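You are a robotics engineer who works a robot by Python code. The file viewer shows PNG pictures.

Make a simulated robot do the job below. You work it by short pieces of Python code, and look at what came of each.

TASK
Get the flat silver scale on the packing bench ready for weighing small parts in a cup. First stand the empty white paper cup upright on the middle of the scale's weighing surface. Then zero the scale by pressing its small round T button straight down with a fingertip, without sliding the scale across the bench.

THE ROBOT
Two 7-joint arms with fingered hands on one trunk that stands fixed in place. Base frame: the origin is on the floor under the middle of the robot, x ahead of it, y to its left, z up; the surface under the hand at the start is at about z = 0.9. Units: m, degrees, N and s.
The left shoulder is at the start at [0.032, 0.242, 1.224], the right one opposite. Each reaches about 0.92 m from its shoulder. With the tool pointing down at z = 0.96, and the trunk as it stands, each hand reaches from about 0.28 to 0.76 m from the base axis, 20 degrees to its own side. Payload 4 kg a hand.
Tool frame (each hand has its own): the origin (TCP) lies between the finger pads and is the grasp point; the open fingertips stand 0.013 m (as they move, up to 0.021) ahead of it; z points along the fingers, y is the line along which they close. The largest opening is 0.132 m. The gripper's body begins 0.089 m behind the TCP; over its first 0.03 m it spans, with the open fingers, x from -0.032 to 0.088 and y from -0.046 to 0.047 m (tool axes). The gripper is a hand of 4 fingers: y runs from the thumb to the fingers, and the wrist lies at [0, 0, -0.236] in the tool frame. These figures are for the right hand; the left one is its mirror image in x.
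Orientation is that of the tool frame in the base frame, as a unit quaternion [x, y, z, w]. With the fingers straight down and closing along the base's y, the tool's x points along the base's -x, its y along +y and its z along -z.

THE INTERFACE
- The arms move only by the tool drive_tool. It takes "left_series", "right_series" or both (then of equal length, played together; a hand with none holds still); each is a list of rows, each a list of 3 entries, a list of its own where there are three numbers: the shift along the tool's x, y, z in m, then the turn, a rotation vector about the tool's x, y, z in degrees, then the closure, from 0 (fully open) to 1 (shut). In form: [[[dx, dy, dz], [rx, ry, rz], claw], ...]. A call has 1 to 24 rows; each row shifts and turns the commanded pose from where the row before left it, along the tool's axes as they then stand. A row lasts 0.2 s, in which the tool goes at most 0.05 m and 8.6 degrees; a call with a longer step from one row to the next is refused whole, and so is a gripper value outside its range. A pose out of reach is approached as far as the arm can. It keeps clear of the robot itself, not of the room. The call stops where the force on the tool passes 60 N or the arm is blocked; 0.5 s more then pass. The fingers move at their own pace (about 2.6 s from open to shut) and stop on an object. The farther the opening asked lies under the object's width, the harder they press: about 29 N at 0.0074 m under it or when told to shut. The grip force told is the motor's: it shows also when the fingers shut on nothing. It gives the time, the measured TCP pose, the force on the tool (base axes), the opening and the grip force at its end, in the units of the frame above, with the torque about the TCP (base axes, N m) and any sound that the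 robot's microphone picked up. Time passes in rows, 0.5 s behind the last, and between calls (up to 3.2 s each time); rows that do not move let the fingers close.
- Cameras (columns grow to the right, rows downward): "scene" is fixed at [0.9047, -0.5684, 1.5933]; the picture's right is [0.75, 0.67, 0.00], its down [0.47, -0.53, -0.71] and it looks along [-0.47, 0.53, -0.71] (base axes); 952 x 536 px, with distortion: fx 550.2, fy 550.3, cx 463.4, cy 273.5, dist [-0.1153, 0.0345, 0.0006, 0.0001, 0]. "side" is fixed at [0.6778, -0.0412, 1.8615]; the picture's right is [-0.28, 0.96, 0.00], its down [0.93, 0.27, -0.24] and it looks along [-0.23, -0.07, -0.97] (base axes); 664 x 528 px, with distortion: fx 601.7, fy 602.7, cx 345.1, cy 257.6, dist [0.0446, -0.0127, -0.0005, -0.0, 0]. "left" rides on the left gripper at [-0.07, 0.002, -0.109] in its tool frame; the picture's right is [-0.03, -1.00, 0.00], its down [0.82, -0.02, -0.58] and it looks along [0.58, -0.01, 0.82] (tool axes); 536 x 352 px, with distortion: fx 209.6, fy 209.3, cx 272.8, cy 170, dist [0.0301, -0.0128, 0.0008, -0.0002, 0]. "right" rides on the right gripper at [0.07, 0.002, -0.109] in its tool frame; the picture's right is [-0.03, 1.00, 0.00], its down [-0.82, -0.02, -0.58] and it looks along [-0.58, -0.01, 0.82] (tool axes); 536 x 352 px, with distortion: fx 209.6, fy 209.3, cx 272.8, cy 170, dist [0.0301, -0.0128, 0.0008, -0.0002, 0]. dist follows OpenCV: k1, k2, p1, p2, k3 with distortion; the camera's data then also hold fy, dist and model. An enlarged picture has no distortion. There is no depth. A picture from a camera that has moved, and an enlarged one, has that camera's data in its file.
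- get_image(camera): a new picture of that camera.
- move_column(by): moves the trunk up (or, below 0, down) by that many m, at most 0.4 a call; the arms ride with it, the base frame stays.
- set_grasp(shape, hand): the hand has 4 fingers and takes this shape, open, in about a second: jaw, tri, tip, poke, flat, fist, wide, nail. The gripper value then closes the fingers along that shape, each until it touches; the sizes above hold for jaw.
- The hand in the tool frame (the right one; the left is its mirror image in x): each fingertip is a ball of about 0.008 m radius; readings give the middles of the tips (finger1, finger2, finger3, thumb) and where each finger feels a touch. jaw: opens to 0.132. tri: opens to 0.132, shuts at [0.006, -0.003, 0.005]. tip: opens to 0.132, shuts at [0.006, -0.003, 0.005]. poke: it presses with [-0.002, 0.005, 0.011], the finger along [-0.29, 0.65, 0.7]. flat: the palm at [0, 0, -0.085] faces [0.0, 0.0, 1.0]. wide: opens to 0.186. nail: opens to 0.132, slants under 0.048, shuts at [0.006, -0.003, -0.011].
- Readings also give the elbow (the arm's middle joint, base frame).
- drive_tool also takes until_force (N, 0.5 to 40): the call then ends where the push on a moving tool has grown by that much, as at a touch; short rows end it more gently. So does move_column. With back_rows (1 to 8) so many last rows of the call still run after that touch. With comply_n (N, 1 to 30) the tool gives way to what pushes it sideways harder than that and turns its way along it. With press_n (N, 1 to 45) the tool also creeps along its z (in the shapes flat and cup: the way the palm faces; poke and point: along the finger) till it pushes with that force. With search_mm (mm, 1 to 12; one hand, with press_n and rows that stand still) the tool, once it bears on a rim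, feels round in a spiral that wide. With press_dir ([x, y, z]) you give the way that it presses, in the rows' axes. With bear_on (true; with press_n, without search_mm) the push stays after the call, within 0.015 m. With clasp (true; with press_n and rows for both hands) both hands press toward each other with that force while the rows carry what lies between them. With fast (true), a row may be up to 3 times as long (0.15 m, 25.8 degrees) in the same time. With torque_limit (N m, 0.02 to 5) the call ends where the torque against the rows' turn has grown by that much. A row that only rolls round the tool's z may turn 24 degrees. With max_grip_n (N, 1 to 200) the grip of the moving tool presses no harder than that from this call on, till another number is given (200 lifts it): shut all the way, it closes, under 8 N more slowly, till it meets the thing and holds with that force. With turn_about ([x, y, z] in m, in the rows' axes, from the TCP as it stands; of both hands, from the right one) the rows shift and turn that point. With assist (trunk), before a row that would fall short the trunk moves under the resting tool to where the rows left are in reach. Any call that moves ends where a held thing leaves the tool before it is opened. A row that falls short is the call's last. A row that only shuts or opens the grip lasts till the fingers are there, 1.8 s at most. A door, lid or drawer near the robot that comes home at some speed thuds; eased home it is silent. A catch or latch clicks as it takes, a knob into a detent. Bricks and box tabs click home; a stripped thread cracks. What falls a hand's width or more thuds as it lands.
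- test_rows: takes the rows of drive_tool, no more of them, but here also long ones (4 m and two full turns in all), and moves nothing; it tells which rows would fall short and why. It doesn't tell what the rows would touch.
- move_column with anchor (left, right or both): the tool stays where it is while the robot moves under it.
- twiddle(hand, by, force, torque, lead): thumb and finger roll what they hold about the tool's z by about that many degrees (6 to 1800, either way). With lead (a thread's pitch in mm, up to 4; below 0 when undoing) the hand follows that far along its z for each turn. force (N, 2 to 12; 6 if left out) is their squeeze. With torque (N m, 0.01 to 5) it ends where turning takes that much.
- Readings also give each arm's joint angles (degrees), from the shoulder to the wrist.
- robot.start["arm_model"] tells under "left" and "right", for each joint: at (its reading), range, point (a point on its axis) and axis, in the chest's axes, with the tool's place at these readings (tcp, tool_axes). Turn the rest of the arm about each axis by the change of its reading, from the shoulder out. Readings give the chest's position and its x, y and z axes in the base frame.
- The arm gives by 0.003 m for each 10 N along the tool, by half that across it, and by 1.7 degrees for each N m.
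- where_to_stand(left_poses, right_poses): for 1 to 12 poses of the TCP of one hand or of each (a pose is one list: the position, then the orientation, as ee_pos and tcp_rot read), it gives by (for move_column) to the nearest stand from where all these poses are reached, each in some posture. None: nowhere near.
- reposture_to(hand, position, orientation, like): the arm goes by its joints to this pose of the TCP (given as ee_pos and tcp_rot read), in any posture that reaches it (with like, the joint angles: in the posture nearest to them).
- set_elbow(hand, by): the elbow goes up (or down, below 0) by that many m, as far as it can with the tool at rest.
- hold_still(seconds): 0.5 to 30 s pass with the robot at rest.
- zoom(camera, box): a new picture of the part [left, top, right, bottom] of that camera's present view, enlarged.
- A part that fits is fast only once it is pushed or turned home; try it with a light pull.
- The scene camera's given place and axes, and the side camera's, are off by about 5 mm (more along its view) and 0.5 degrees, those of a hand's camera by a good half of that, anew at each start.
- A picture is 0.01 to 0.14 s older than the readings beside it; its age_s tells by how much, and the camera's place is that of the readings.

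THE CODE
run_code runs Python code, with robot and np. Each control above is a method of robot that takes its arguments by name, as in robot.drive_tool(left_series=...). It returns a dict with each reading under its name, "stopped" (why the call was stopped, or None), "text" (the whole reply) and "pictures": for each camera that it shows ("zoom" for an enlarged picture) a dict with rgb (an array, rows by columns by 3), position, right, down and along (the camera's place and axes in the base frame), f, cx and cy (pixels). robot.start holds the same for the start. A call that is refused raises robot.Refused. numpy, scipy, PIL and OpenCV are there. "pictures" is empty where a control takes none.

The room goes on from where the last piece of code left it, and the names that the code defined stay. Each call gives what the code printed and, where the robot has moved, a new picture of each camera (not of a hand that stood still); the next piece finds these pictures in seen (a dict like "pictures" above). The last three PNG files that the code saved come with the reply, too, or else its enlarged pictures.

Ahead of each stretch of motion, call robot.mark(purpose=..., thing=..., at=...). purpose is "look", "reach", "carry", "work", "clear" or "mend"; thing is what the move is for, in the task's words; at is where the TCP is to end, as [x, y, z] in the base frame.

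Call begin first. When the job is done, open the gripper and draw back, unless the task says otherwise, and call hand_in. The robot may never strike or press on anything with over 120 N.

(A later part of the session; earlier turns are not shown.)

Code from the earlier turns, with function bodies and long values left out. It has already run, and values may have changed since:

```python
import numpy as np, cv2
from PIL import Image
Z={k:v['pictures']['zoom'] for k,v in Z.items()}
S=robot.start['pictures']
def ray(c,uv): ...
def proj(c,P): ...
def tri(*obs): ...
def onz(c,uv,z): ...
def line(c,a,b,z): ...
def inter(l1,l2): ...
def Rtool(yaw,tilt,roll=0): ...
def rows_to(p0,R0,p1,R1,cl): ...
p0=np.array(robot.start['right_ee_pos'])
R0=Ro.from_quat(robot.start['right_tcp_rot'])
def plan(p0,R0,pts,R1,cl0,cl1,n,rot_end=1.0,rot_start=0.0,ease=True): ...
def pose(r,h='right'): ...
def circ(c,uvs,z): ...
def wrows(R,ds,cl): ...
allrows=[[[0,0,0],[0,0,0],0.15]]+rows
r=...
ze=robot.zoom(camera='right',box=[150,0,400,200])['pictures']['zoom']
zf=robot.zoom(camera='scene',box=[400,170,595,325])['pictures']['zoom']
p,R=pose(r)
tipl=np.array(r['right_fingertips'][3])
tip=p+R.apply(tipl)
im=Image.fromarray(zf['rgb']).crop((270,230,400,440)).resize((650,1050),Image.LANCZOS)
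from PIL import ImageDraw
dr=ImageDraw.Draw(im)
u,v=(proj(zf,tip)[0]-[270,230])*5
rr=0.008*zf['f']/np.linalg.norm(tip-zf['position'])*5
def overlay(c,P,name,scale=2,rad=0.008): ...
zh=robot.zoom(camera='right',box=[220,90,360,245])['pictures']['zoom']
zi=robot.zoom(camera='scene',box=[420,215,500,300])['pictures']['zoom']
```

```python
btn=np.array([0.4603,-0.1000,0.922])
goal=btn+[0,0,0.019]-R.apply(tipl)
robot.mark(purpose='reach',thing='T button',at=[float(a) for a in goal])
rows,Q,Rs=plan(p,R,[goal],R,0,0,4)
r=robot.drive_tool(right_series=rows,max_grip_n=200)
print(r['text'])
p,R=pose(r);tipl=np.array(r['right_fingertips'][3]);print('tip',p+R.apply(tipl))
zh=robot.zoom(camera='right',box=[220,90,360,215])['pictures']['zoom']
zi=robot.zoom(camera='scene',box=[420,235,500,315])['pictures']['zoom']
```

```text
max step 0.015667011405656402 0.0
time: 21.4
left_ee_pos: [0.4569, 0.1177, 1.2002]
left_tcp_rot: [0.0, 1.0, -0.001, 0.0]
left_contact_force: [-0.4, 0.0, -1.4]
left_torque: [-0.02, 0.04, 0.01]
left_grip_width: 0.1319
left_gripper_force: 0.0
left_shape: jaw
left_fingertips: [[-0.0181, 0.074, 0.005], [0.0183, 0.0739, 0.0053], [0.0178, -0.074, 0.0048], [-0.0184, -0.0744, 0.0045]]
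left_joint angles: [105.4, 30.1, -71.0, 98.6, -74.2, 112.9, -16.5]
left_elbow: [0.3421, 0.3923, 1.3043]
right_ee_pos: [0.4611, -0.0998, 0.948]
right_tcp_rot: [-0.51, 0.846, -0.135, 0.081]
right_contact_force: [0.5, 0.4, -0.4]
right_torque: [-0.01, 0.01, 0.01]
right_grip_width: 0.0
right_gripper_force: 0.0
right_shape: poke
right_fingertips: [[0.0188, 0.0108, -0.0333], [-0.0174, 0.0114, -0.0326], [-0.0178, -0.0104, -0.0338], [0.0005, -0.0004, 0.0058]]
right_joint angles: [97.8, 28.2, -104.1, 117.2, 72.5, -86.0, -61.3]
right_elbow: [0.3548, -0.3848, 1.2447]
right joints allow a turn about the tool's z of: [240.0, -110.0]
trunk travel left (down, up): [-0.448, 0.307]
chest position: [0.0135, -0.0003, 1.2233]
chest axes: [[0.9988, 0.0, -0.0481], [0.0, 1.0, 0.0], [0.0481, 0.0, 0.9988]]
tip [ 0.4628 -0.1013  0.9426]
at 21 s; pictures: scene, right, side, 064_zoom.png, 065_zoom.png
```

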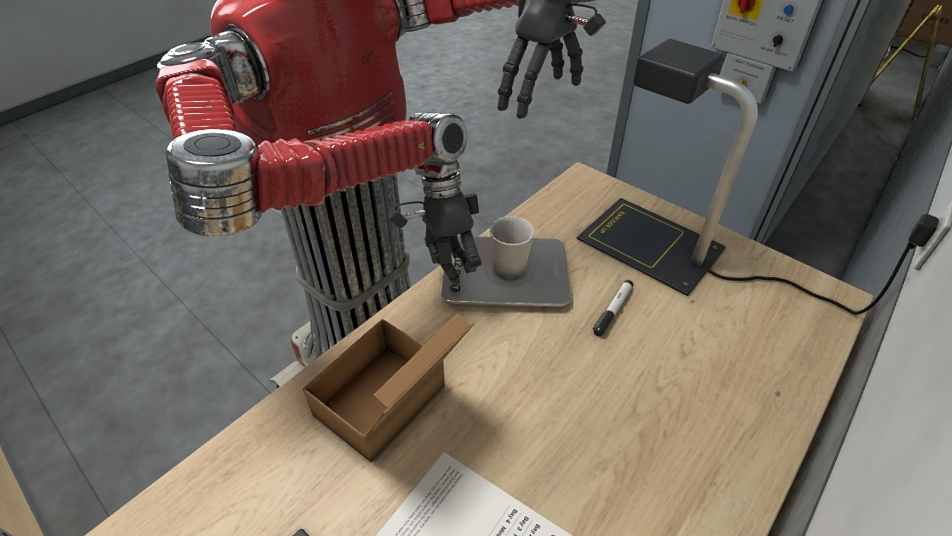

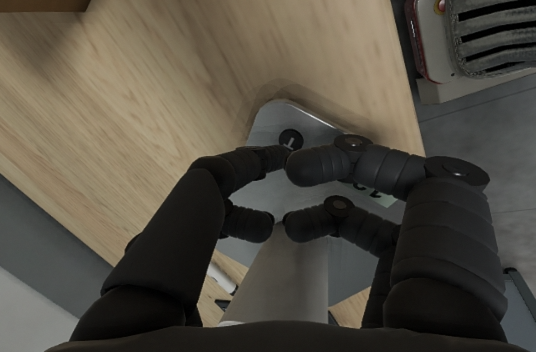

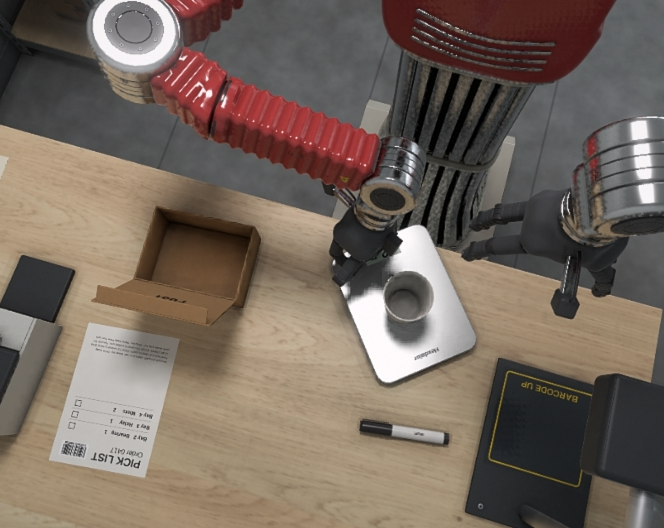

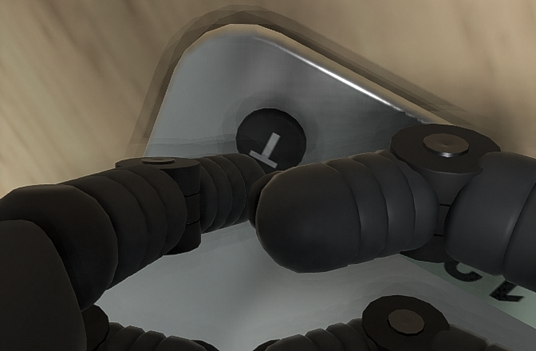

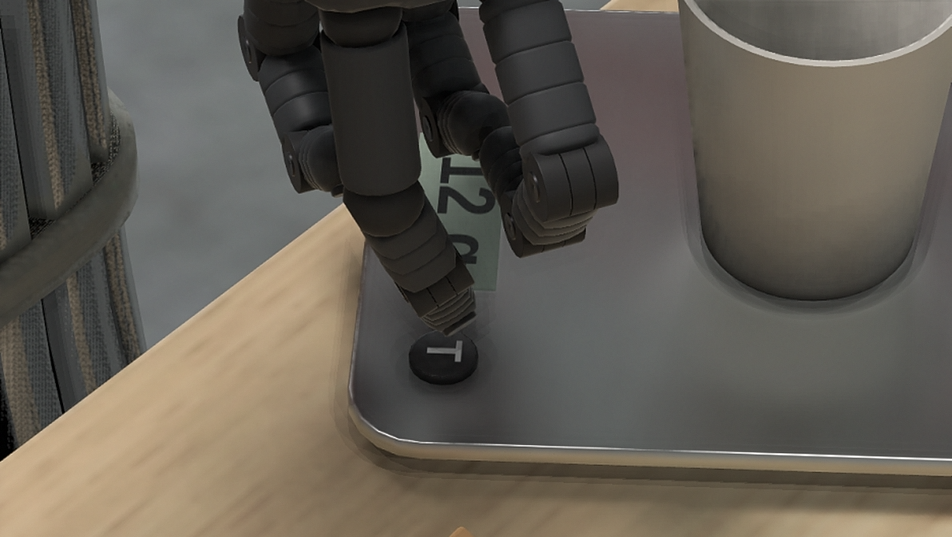

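```python
tip=p+R.apply(tipl)
print('proj tip',proj(zh,tip),proj(zi,tip))
for z in (0.920,0.922,0.924): print(z,onz(zh,(270.5,140),z))
print(circ(zh,[(235.5,139),(270,108),(306,140)],0.922))
b=tri((zh,(270.5,140)),(zi,(443.5,356)));t=tri((zh,(243,190)),(zi,(448,300)))
print(b,t,b[0]-t[0])
print('two hand views',tri((zh,(270.5,140)),(ze,(319.5,195))))
overlay(zh,[tip,tip-[0,0,0.0126],np.r_[tip[:2],0.922]],'o1.png')
overlay(zi,[tip,np.r_[tip[:2],0.922]],'o3.png',scale=1)
```

```text
proj tip [[219.2032 179.9623]] [[424.0285 290.7275]]
0.92 [ 0.4575 -0.0981  0.92  ]
0.922 [ 0.4565 -0.0988  0.922 ]
0.924 [ 0.4556 -0.0995  0.924 ]
(array([ 0.4568, -0.0983]), 0.009, array([-0., -0., -0.]))
(array([ 0.4615, -0.0943,  0.912 ]), [0.0009, 0.0009]) (array([ 0.4635, -0.0934,  0.9339]), [0.0, 0.0]) [-0.002  -0.0009 -0.0219]
two hand views (array([ 0.4529, -0.1011,  0.9295]), [0.0004, 0.0004])
at 21 s; pictures: o1.png, o3.png
```

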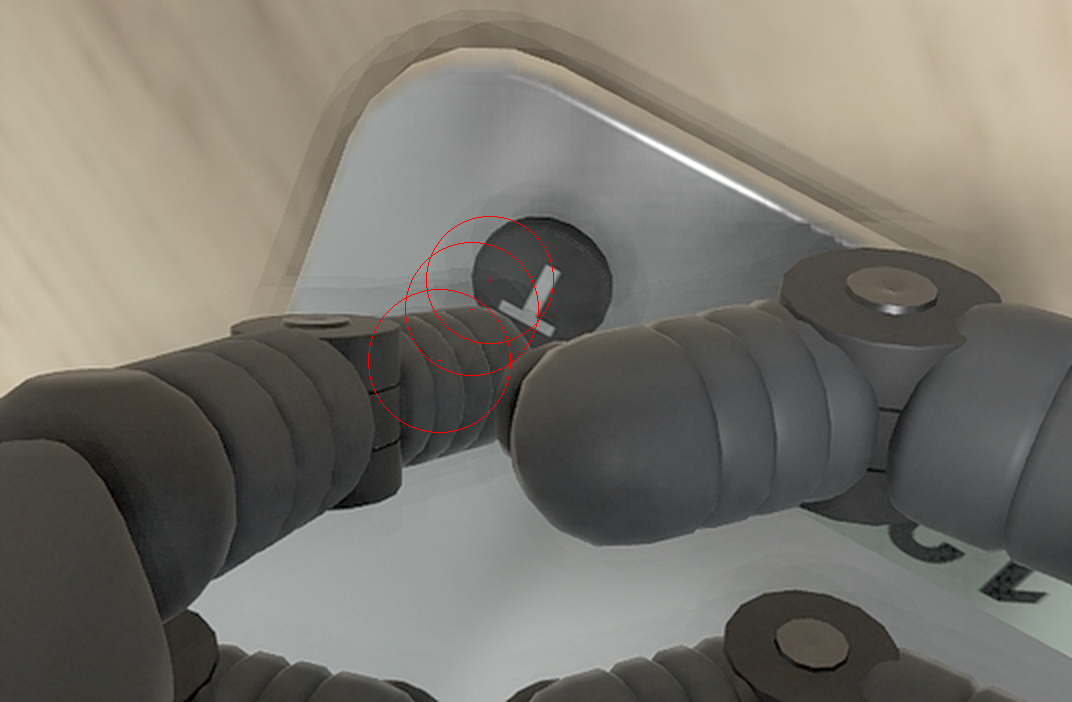

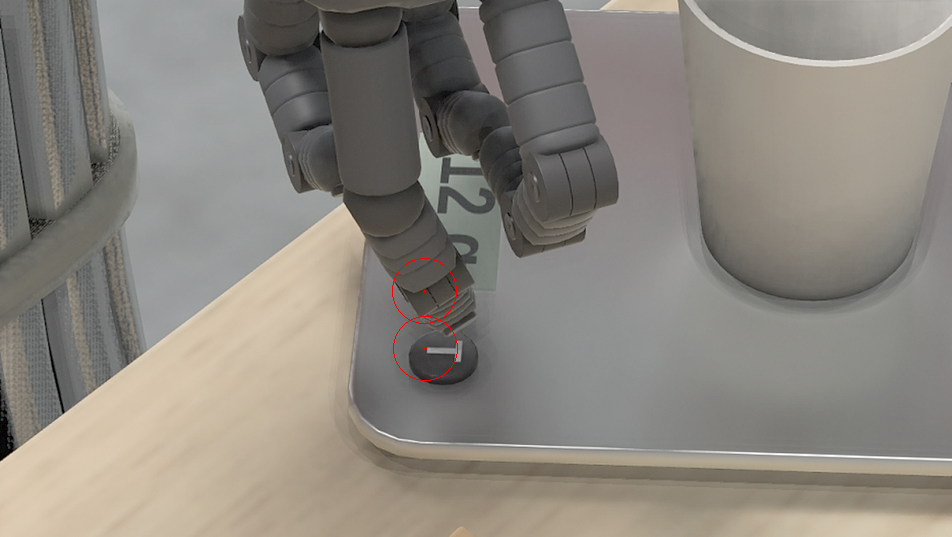

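```python
robot.mark(purpose='work',thing='T button',at=[0.4595,-0.1003,0.932])
ds=[[-0.0012,-0.0003,-0.004],[-0.0006,-0.0002,-0.004]]+[[0,0,-0.00125]]*11+[[0,0,0.008],[0,0,0.016],[0,0,0.02]]
r=robot.drive_tool(right_series=wrows(R,ds,0.0),until_force=6,back_rows=3)
print(r['text'])
zi=robot.zoom(camera='scene',box=[425,200,595,325])['pictures']['zoom']
zh=robot.zoom(camera='left',box=[260,0,440,130])['pictures']['zoom']
```

```text
time: 25.2
left_ee_pos: [0.4568, 0.1176, 1.1997]
left_tcp_rot: [0.0, 1.0, -0.001, 0.0]
left_contact_force: [-0.7, 0.0, -0.2]
left_torque: [-0.02, 0.05, 0.0]
left_grip_width: 0.1319
left_gripper_force: 0.1
left_shape: jaw
left_fingertips: [[-0.0181, 0.074, 0.005], [0.0183, 0.0739, 0.0053], [0.0178, -0.074, 0.0048], [-0.0184, -0.0744, 0.0045]]
left_joint angles: [105.1, 30.2, -71.1, 98.8, -74.3, 112.7, -16.4]
left_elbow: [0.3418, 0.3952, 1.3044]
right_ee_pos: [0.461, -0.101, 0.9769]
right_tcp_rot: [-0.509, 0.846, -0.135, 0.079]
right_contact_force: [0.0, 0.4, 1.1]
right_torque: [0.02, 0.01, 0.0]
right_grip_width: 0.0
right_gripper_force: 0.1
right_shape: poke
right_fingertips: [[0.0188, 0.0108, -0.0333], [-0.0174, 0.0114, -0.0326], [-0.0178, -0.0104, -0.0338], [0.0005, -0.0004, 0.0058]]
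right_joint angles: [100.4, 28.8, -102.3, 118.0, 75.8, -87.6, -62.1]
right_elbow: [0.3541, -0.3864, 1.2613]
right joints allow a turn about the tool's z of: [240.0, -110.0]
a touch in row 11; it went on from row 14
trunk travel left (down, up): [-0.452, 0.303]
chest position: [0.014, 0.0003, 1.226]
chest axes: [[0.9989, 0.0, -0.0475], [0.0, 1.0, 0.0], [0.0475, 0.0, 0.9989]]
heard: click
at 25 s; pictures: scene, right, side, 068_zoom.png, 069_zoom.png
```

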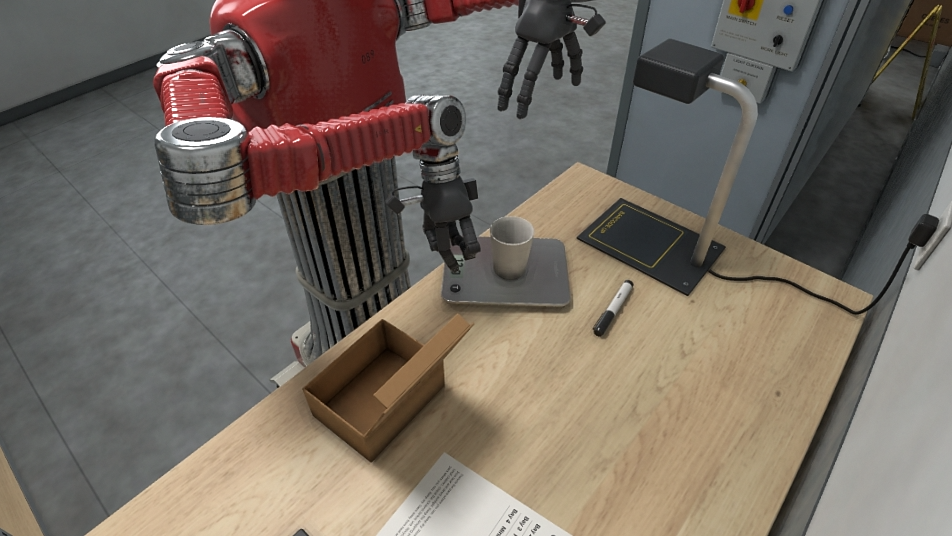

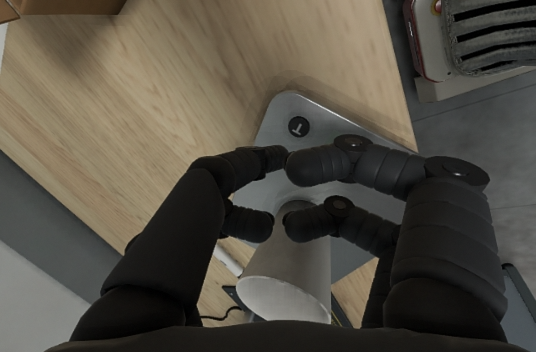

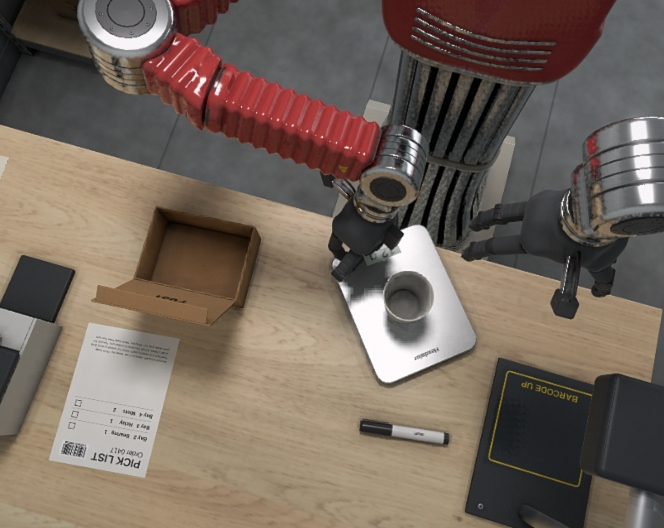

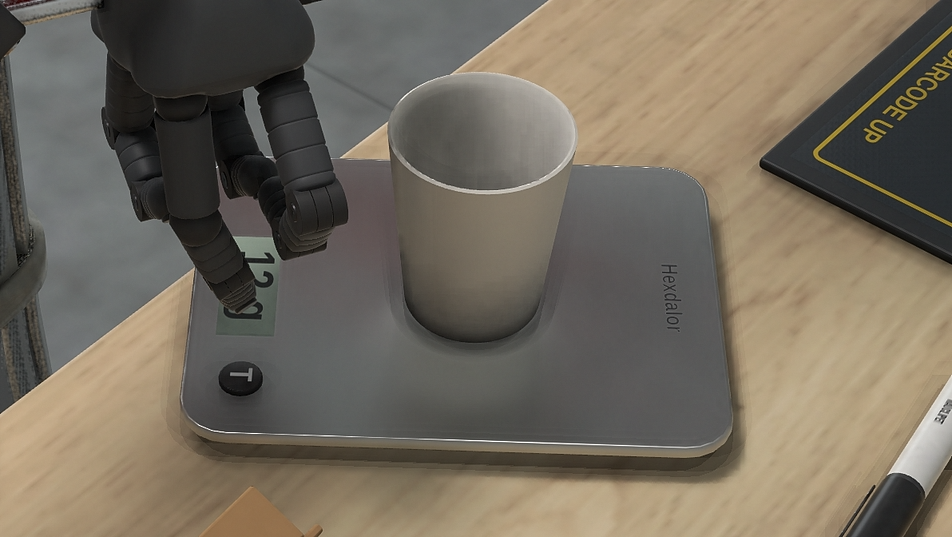

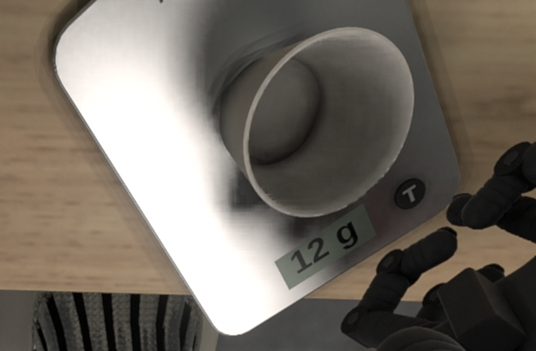

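```python
robot.mark(purpose='look',thing='scale display',at=[0.461,-0.101,0.977])
r=robot.hold_still(seconds=2)
print(r['time'],r['text'].splitlines()[-2:])
zh=robot.zoom(camera='left',box=[260,0,440,130])['pictures']['zoom']
```

```text
27.2 ['chest position: [0.0138, 0.0003, 1.226]', 'chest axes: [[0.9989, 0.0, -0.0474], [0.0, 1.0, 0.0], [0.0474, 0.0, 0.9989]]']
at 27 s; pictures: scene, side, 072_zoom.png
```

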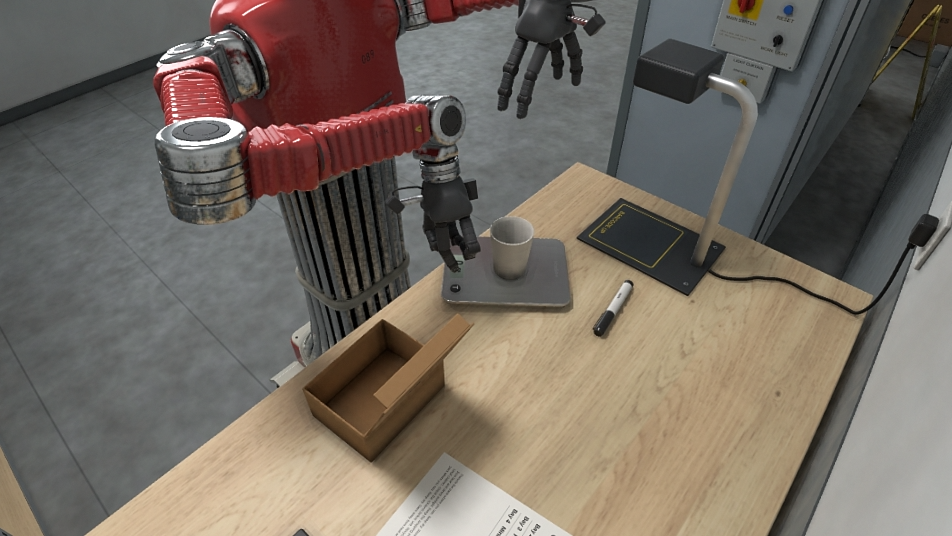

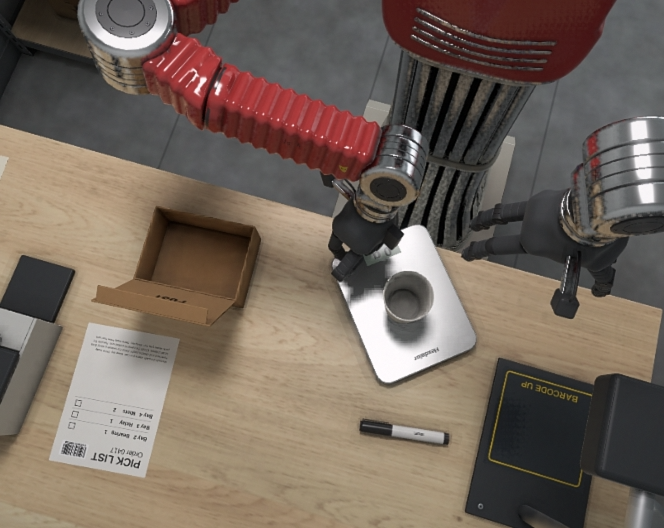

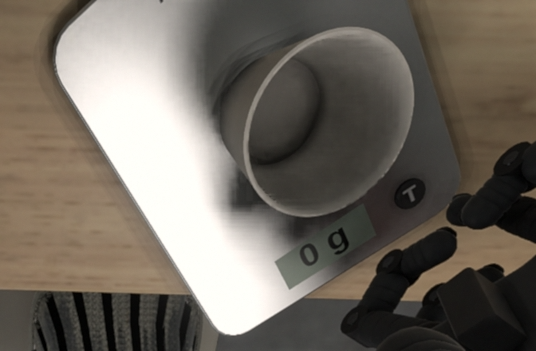

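```python
p,R=pose(r)
rows,Q,Rs=plan(p,R,[[0.455,-0.12,1.05],[0.44,-0.21,1.14]],Rtool(35,8),0,0,7,rot_start=0.2)
t=robot.test_rows(right_series=rows)['text'];print(t)
if t.startswith('every row'):
    robot.mark(purpose='clear',thing='scale',at=[0.44,-0.21,1.14])
    r=robot.drive_tool(right_series=rows);print(r['stopped'])
    r=robot.set_grasp(shape='jaw',hand='right')
    print(r['right_ee_pos'],r['right_grip_width'],r['right_contact_force'])
e1=robot.zoom(camera='side',box=[320,210,490,390])['pictures']['zoom']
e2=robot.zoom(camera='scene',box=[425,215,595,325])['pictures']['zoom']
```

```text
max step 0.03492963343522086 7.217234765419292
every row is in reach
right fingertips at the last pose, as now bent (base frame): [[0.415, -0.214, 1.17], [0.445, -0.194, 1.175], [0.457, -0.212, 1.175], [0.441, -0.21, 1.134]]
None
[0.4391, -0.2096, 1.1391] 0.1281 [-0.2, 0.7, -0.3]
at 30 s; pictures: scene, right, side, 077_zoom.png, 078_zoom.png
```

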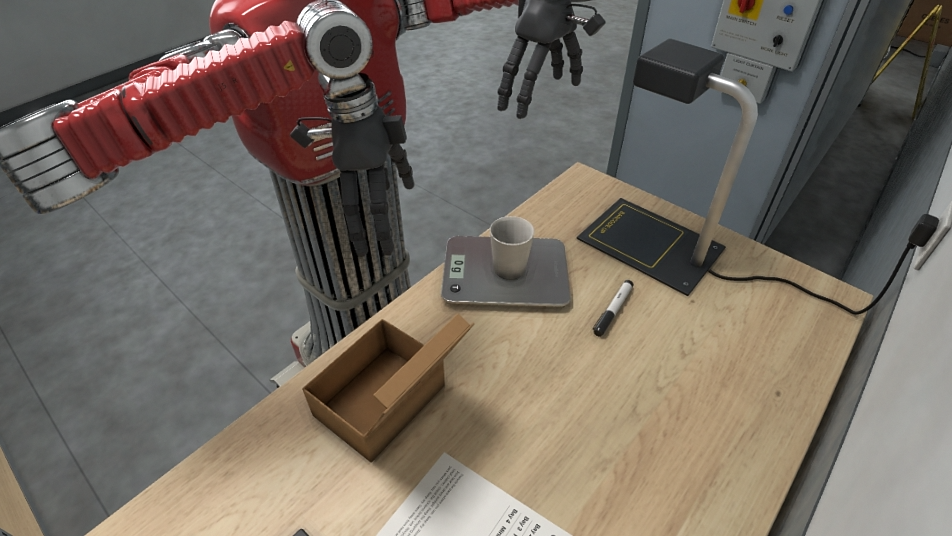

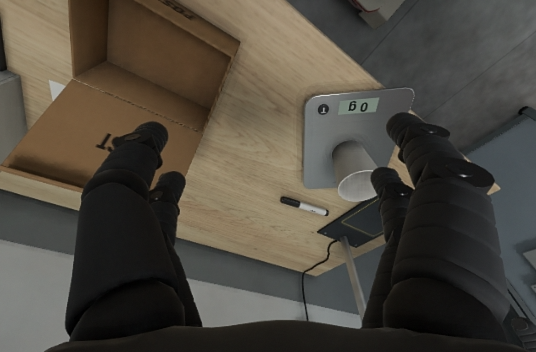

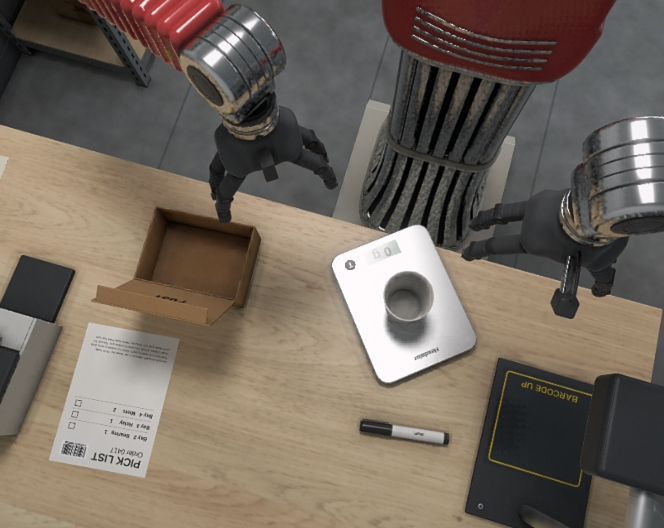

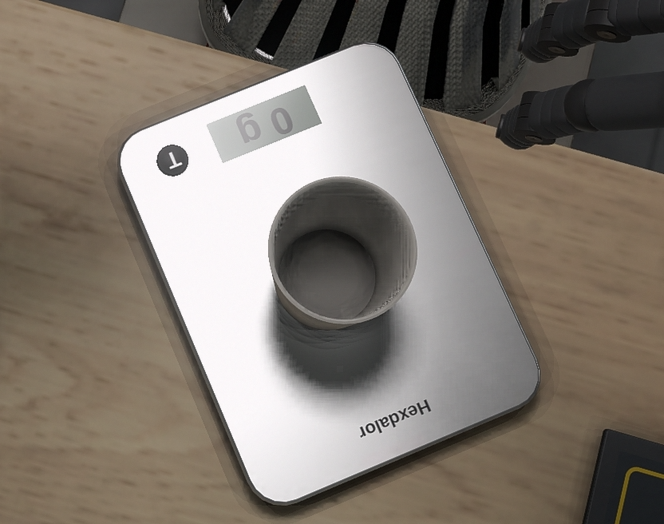

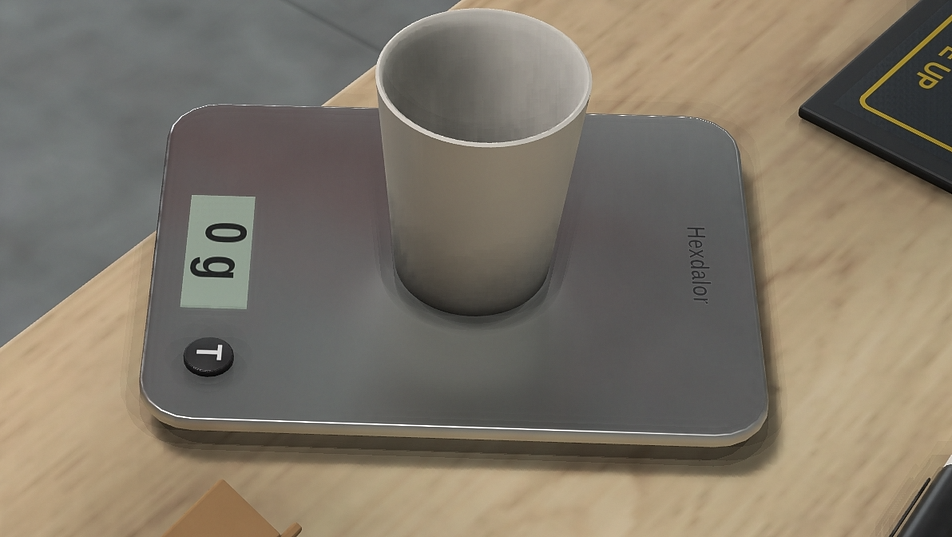

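```python
c=circ(e2,[(397,268),(415,297),(445,312),(478,316),(520,305),(545,280)],0.918);print(c,c[0]-[0.4989,-0.0025])
c=circ(e1,[(268,250),(342,176),(417,250),(342,324)],1.011);print(c,c[0]-[0.4935,0.0006])
```

```text
(array([0.5049, 0.0007]), 0.0274, array([-0.0002,  0.0002,  0.0001, -0.0001, -0.0003,  0.0002])) [0.006  0.0032]
(array([0.5021, 0.0025]), 0.0368, array([-0.0002,  0.0001, -0.0002,  0.0002])) [0.0086 0.0019]
at 30 s; pictures: none, as the robot has not moved
```

Request:
hand_in()

```text
Handed in.
```

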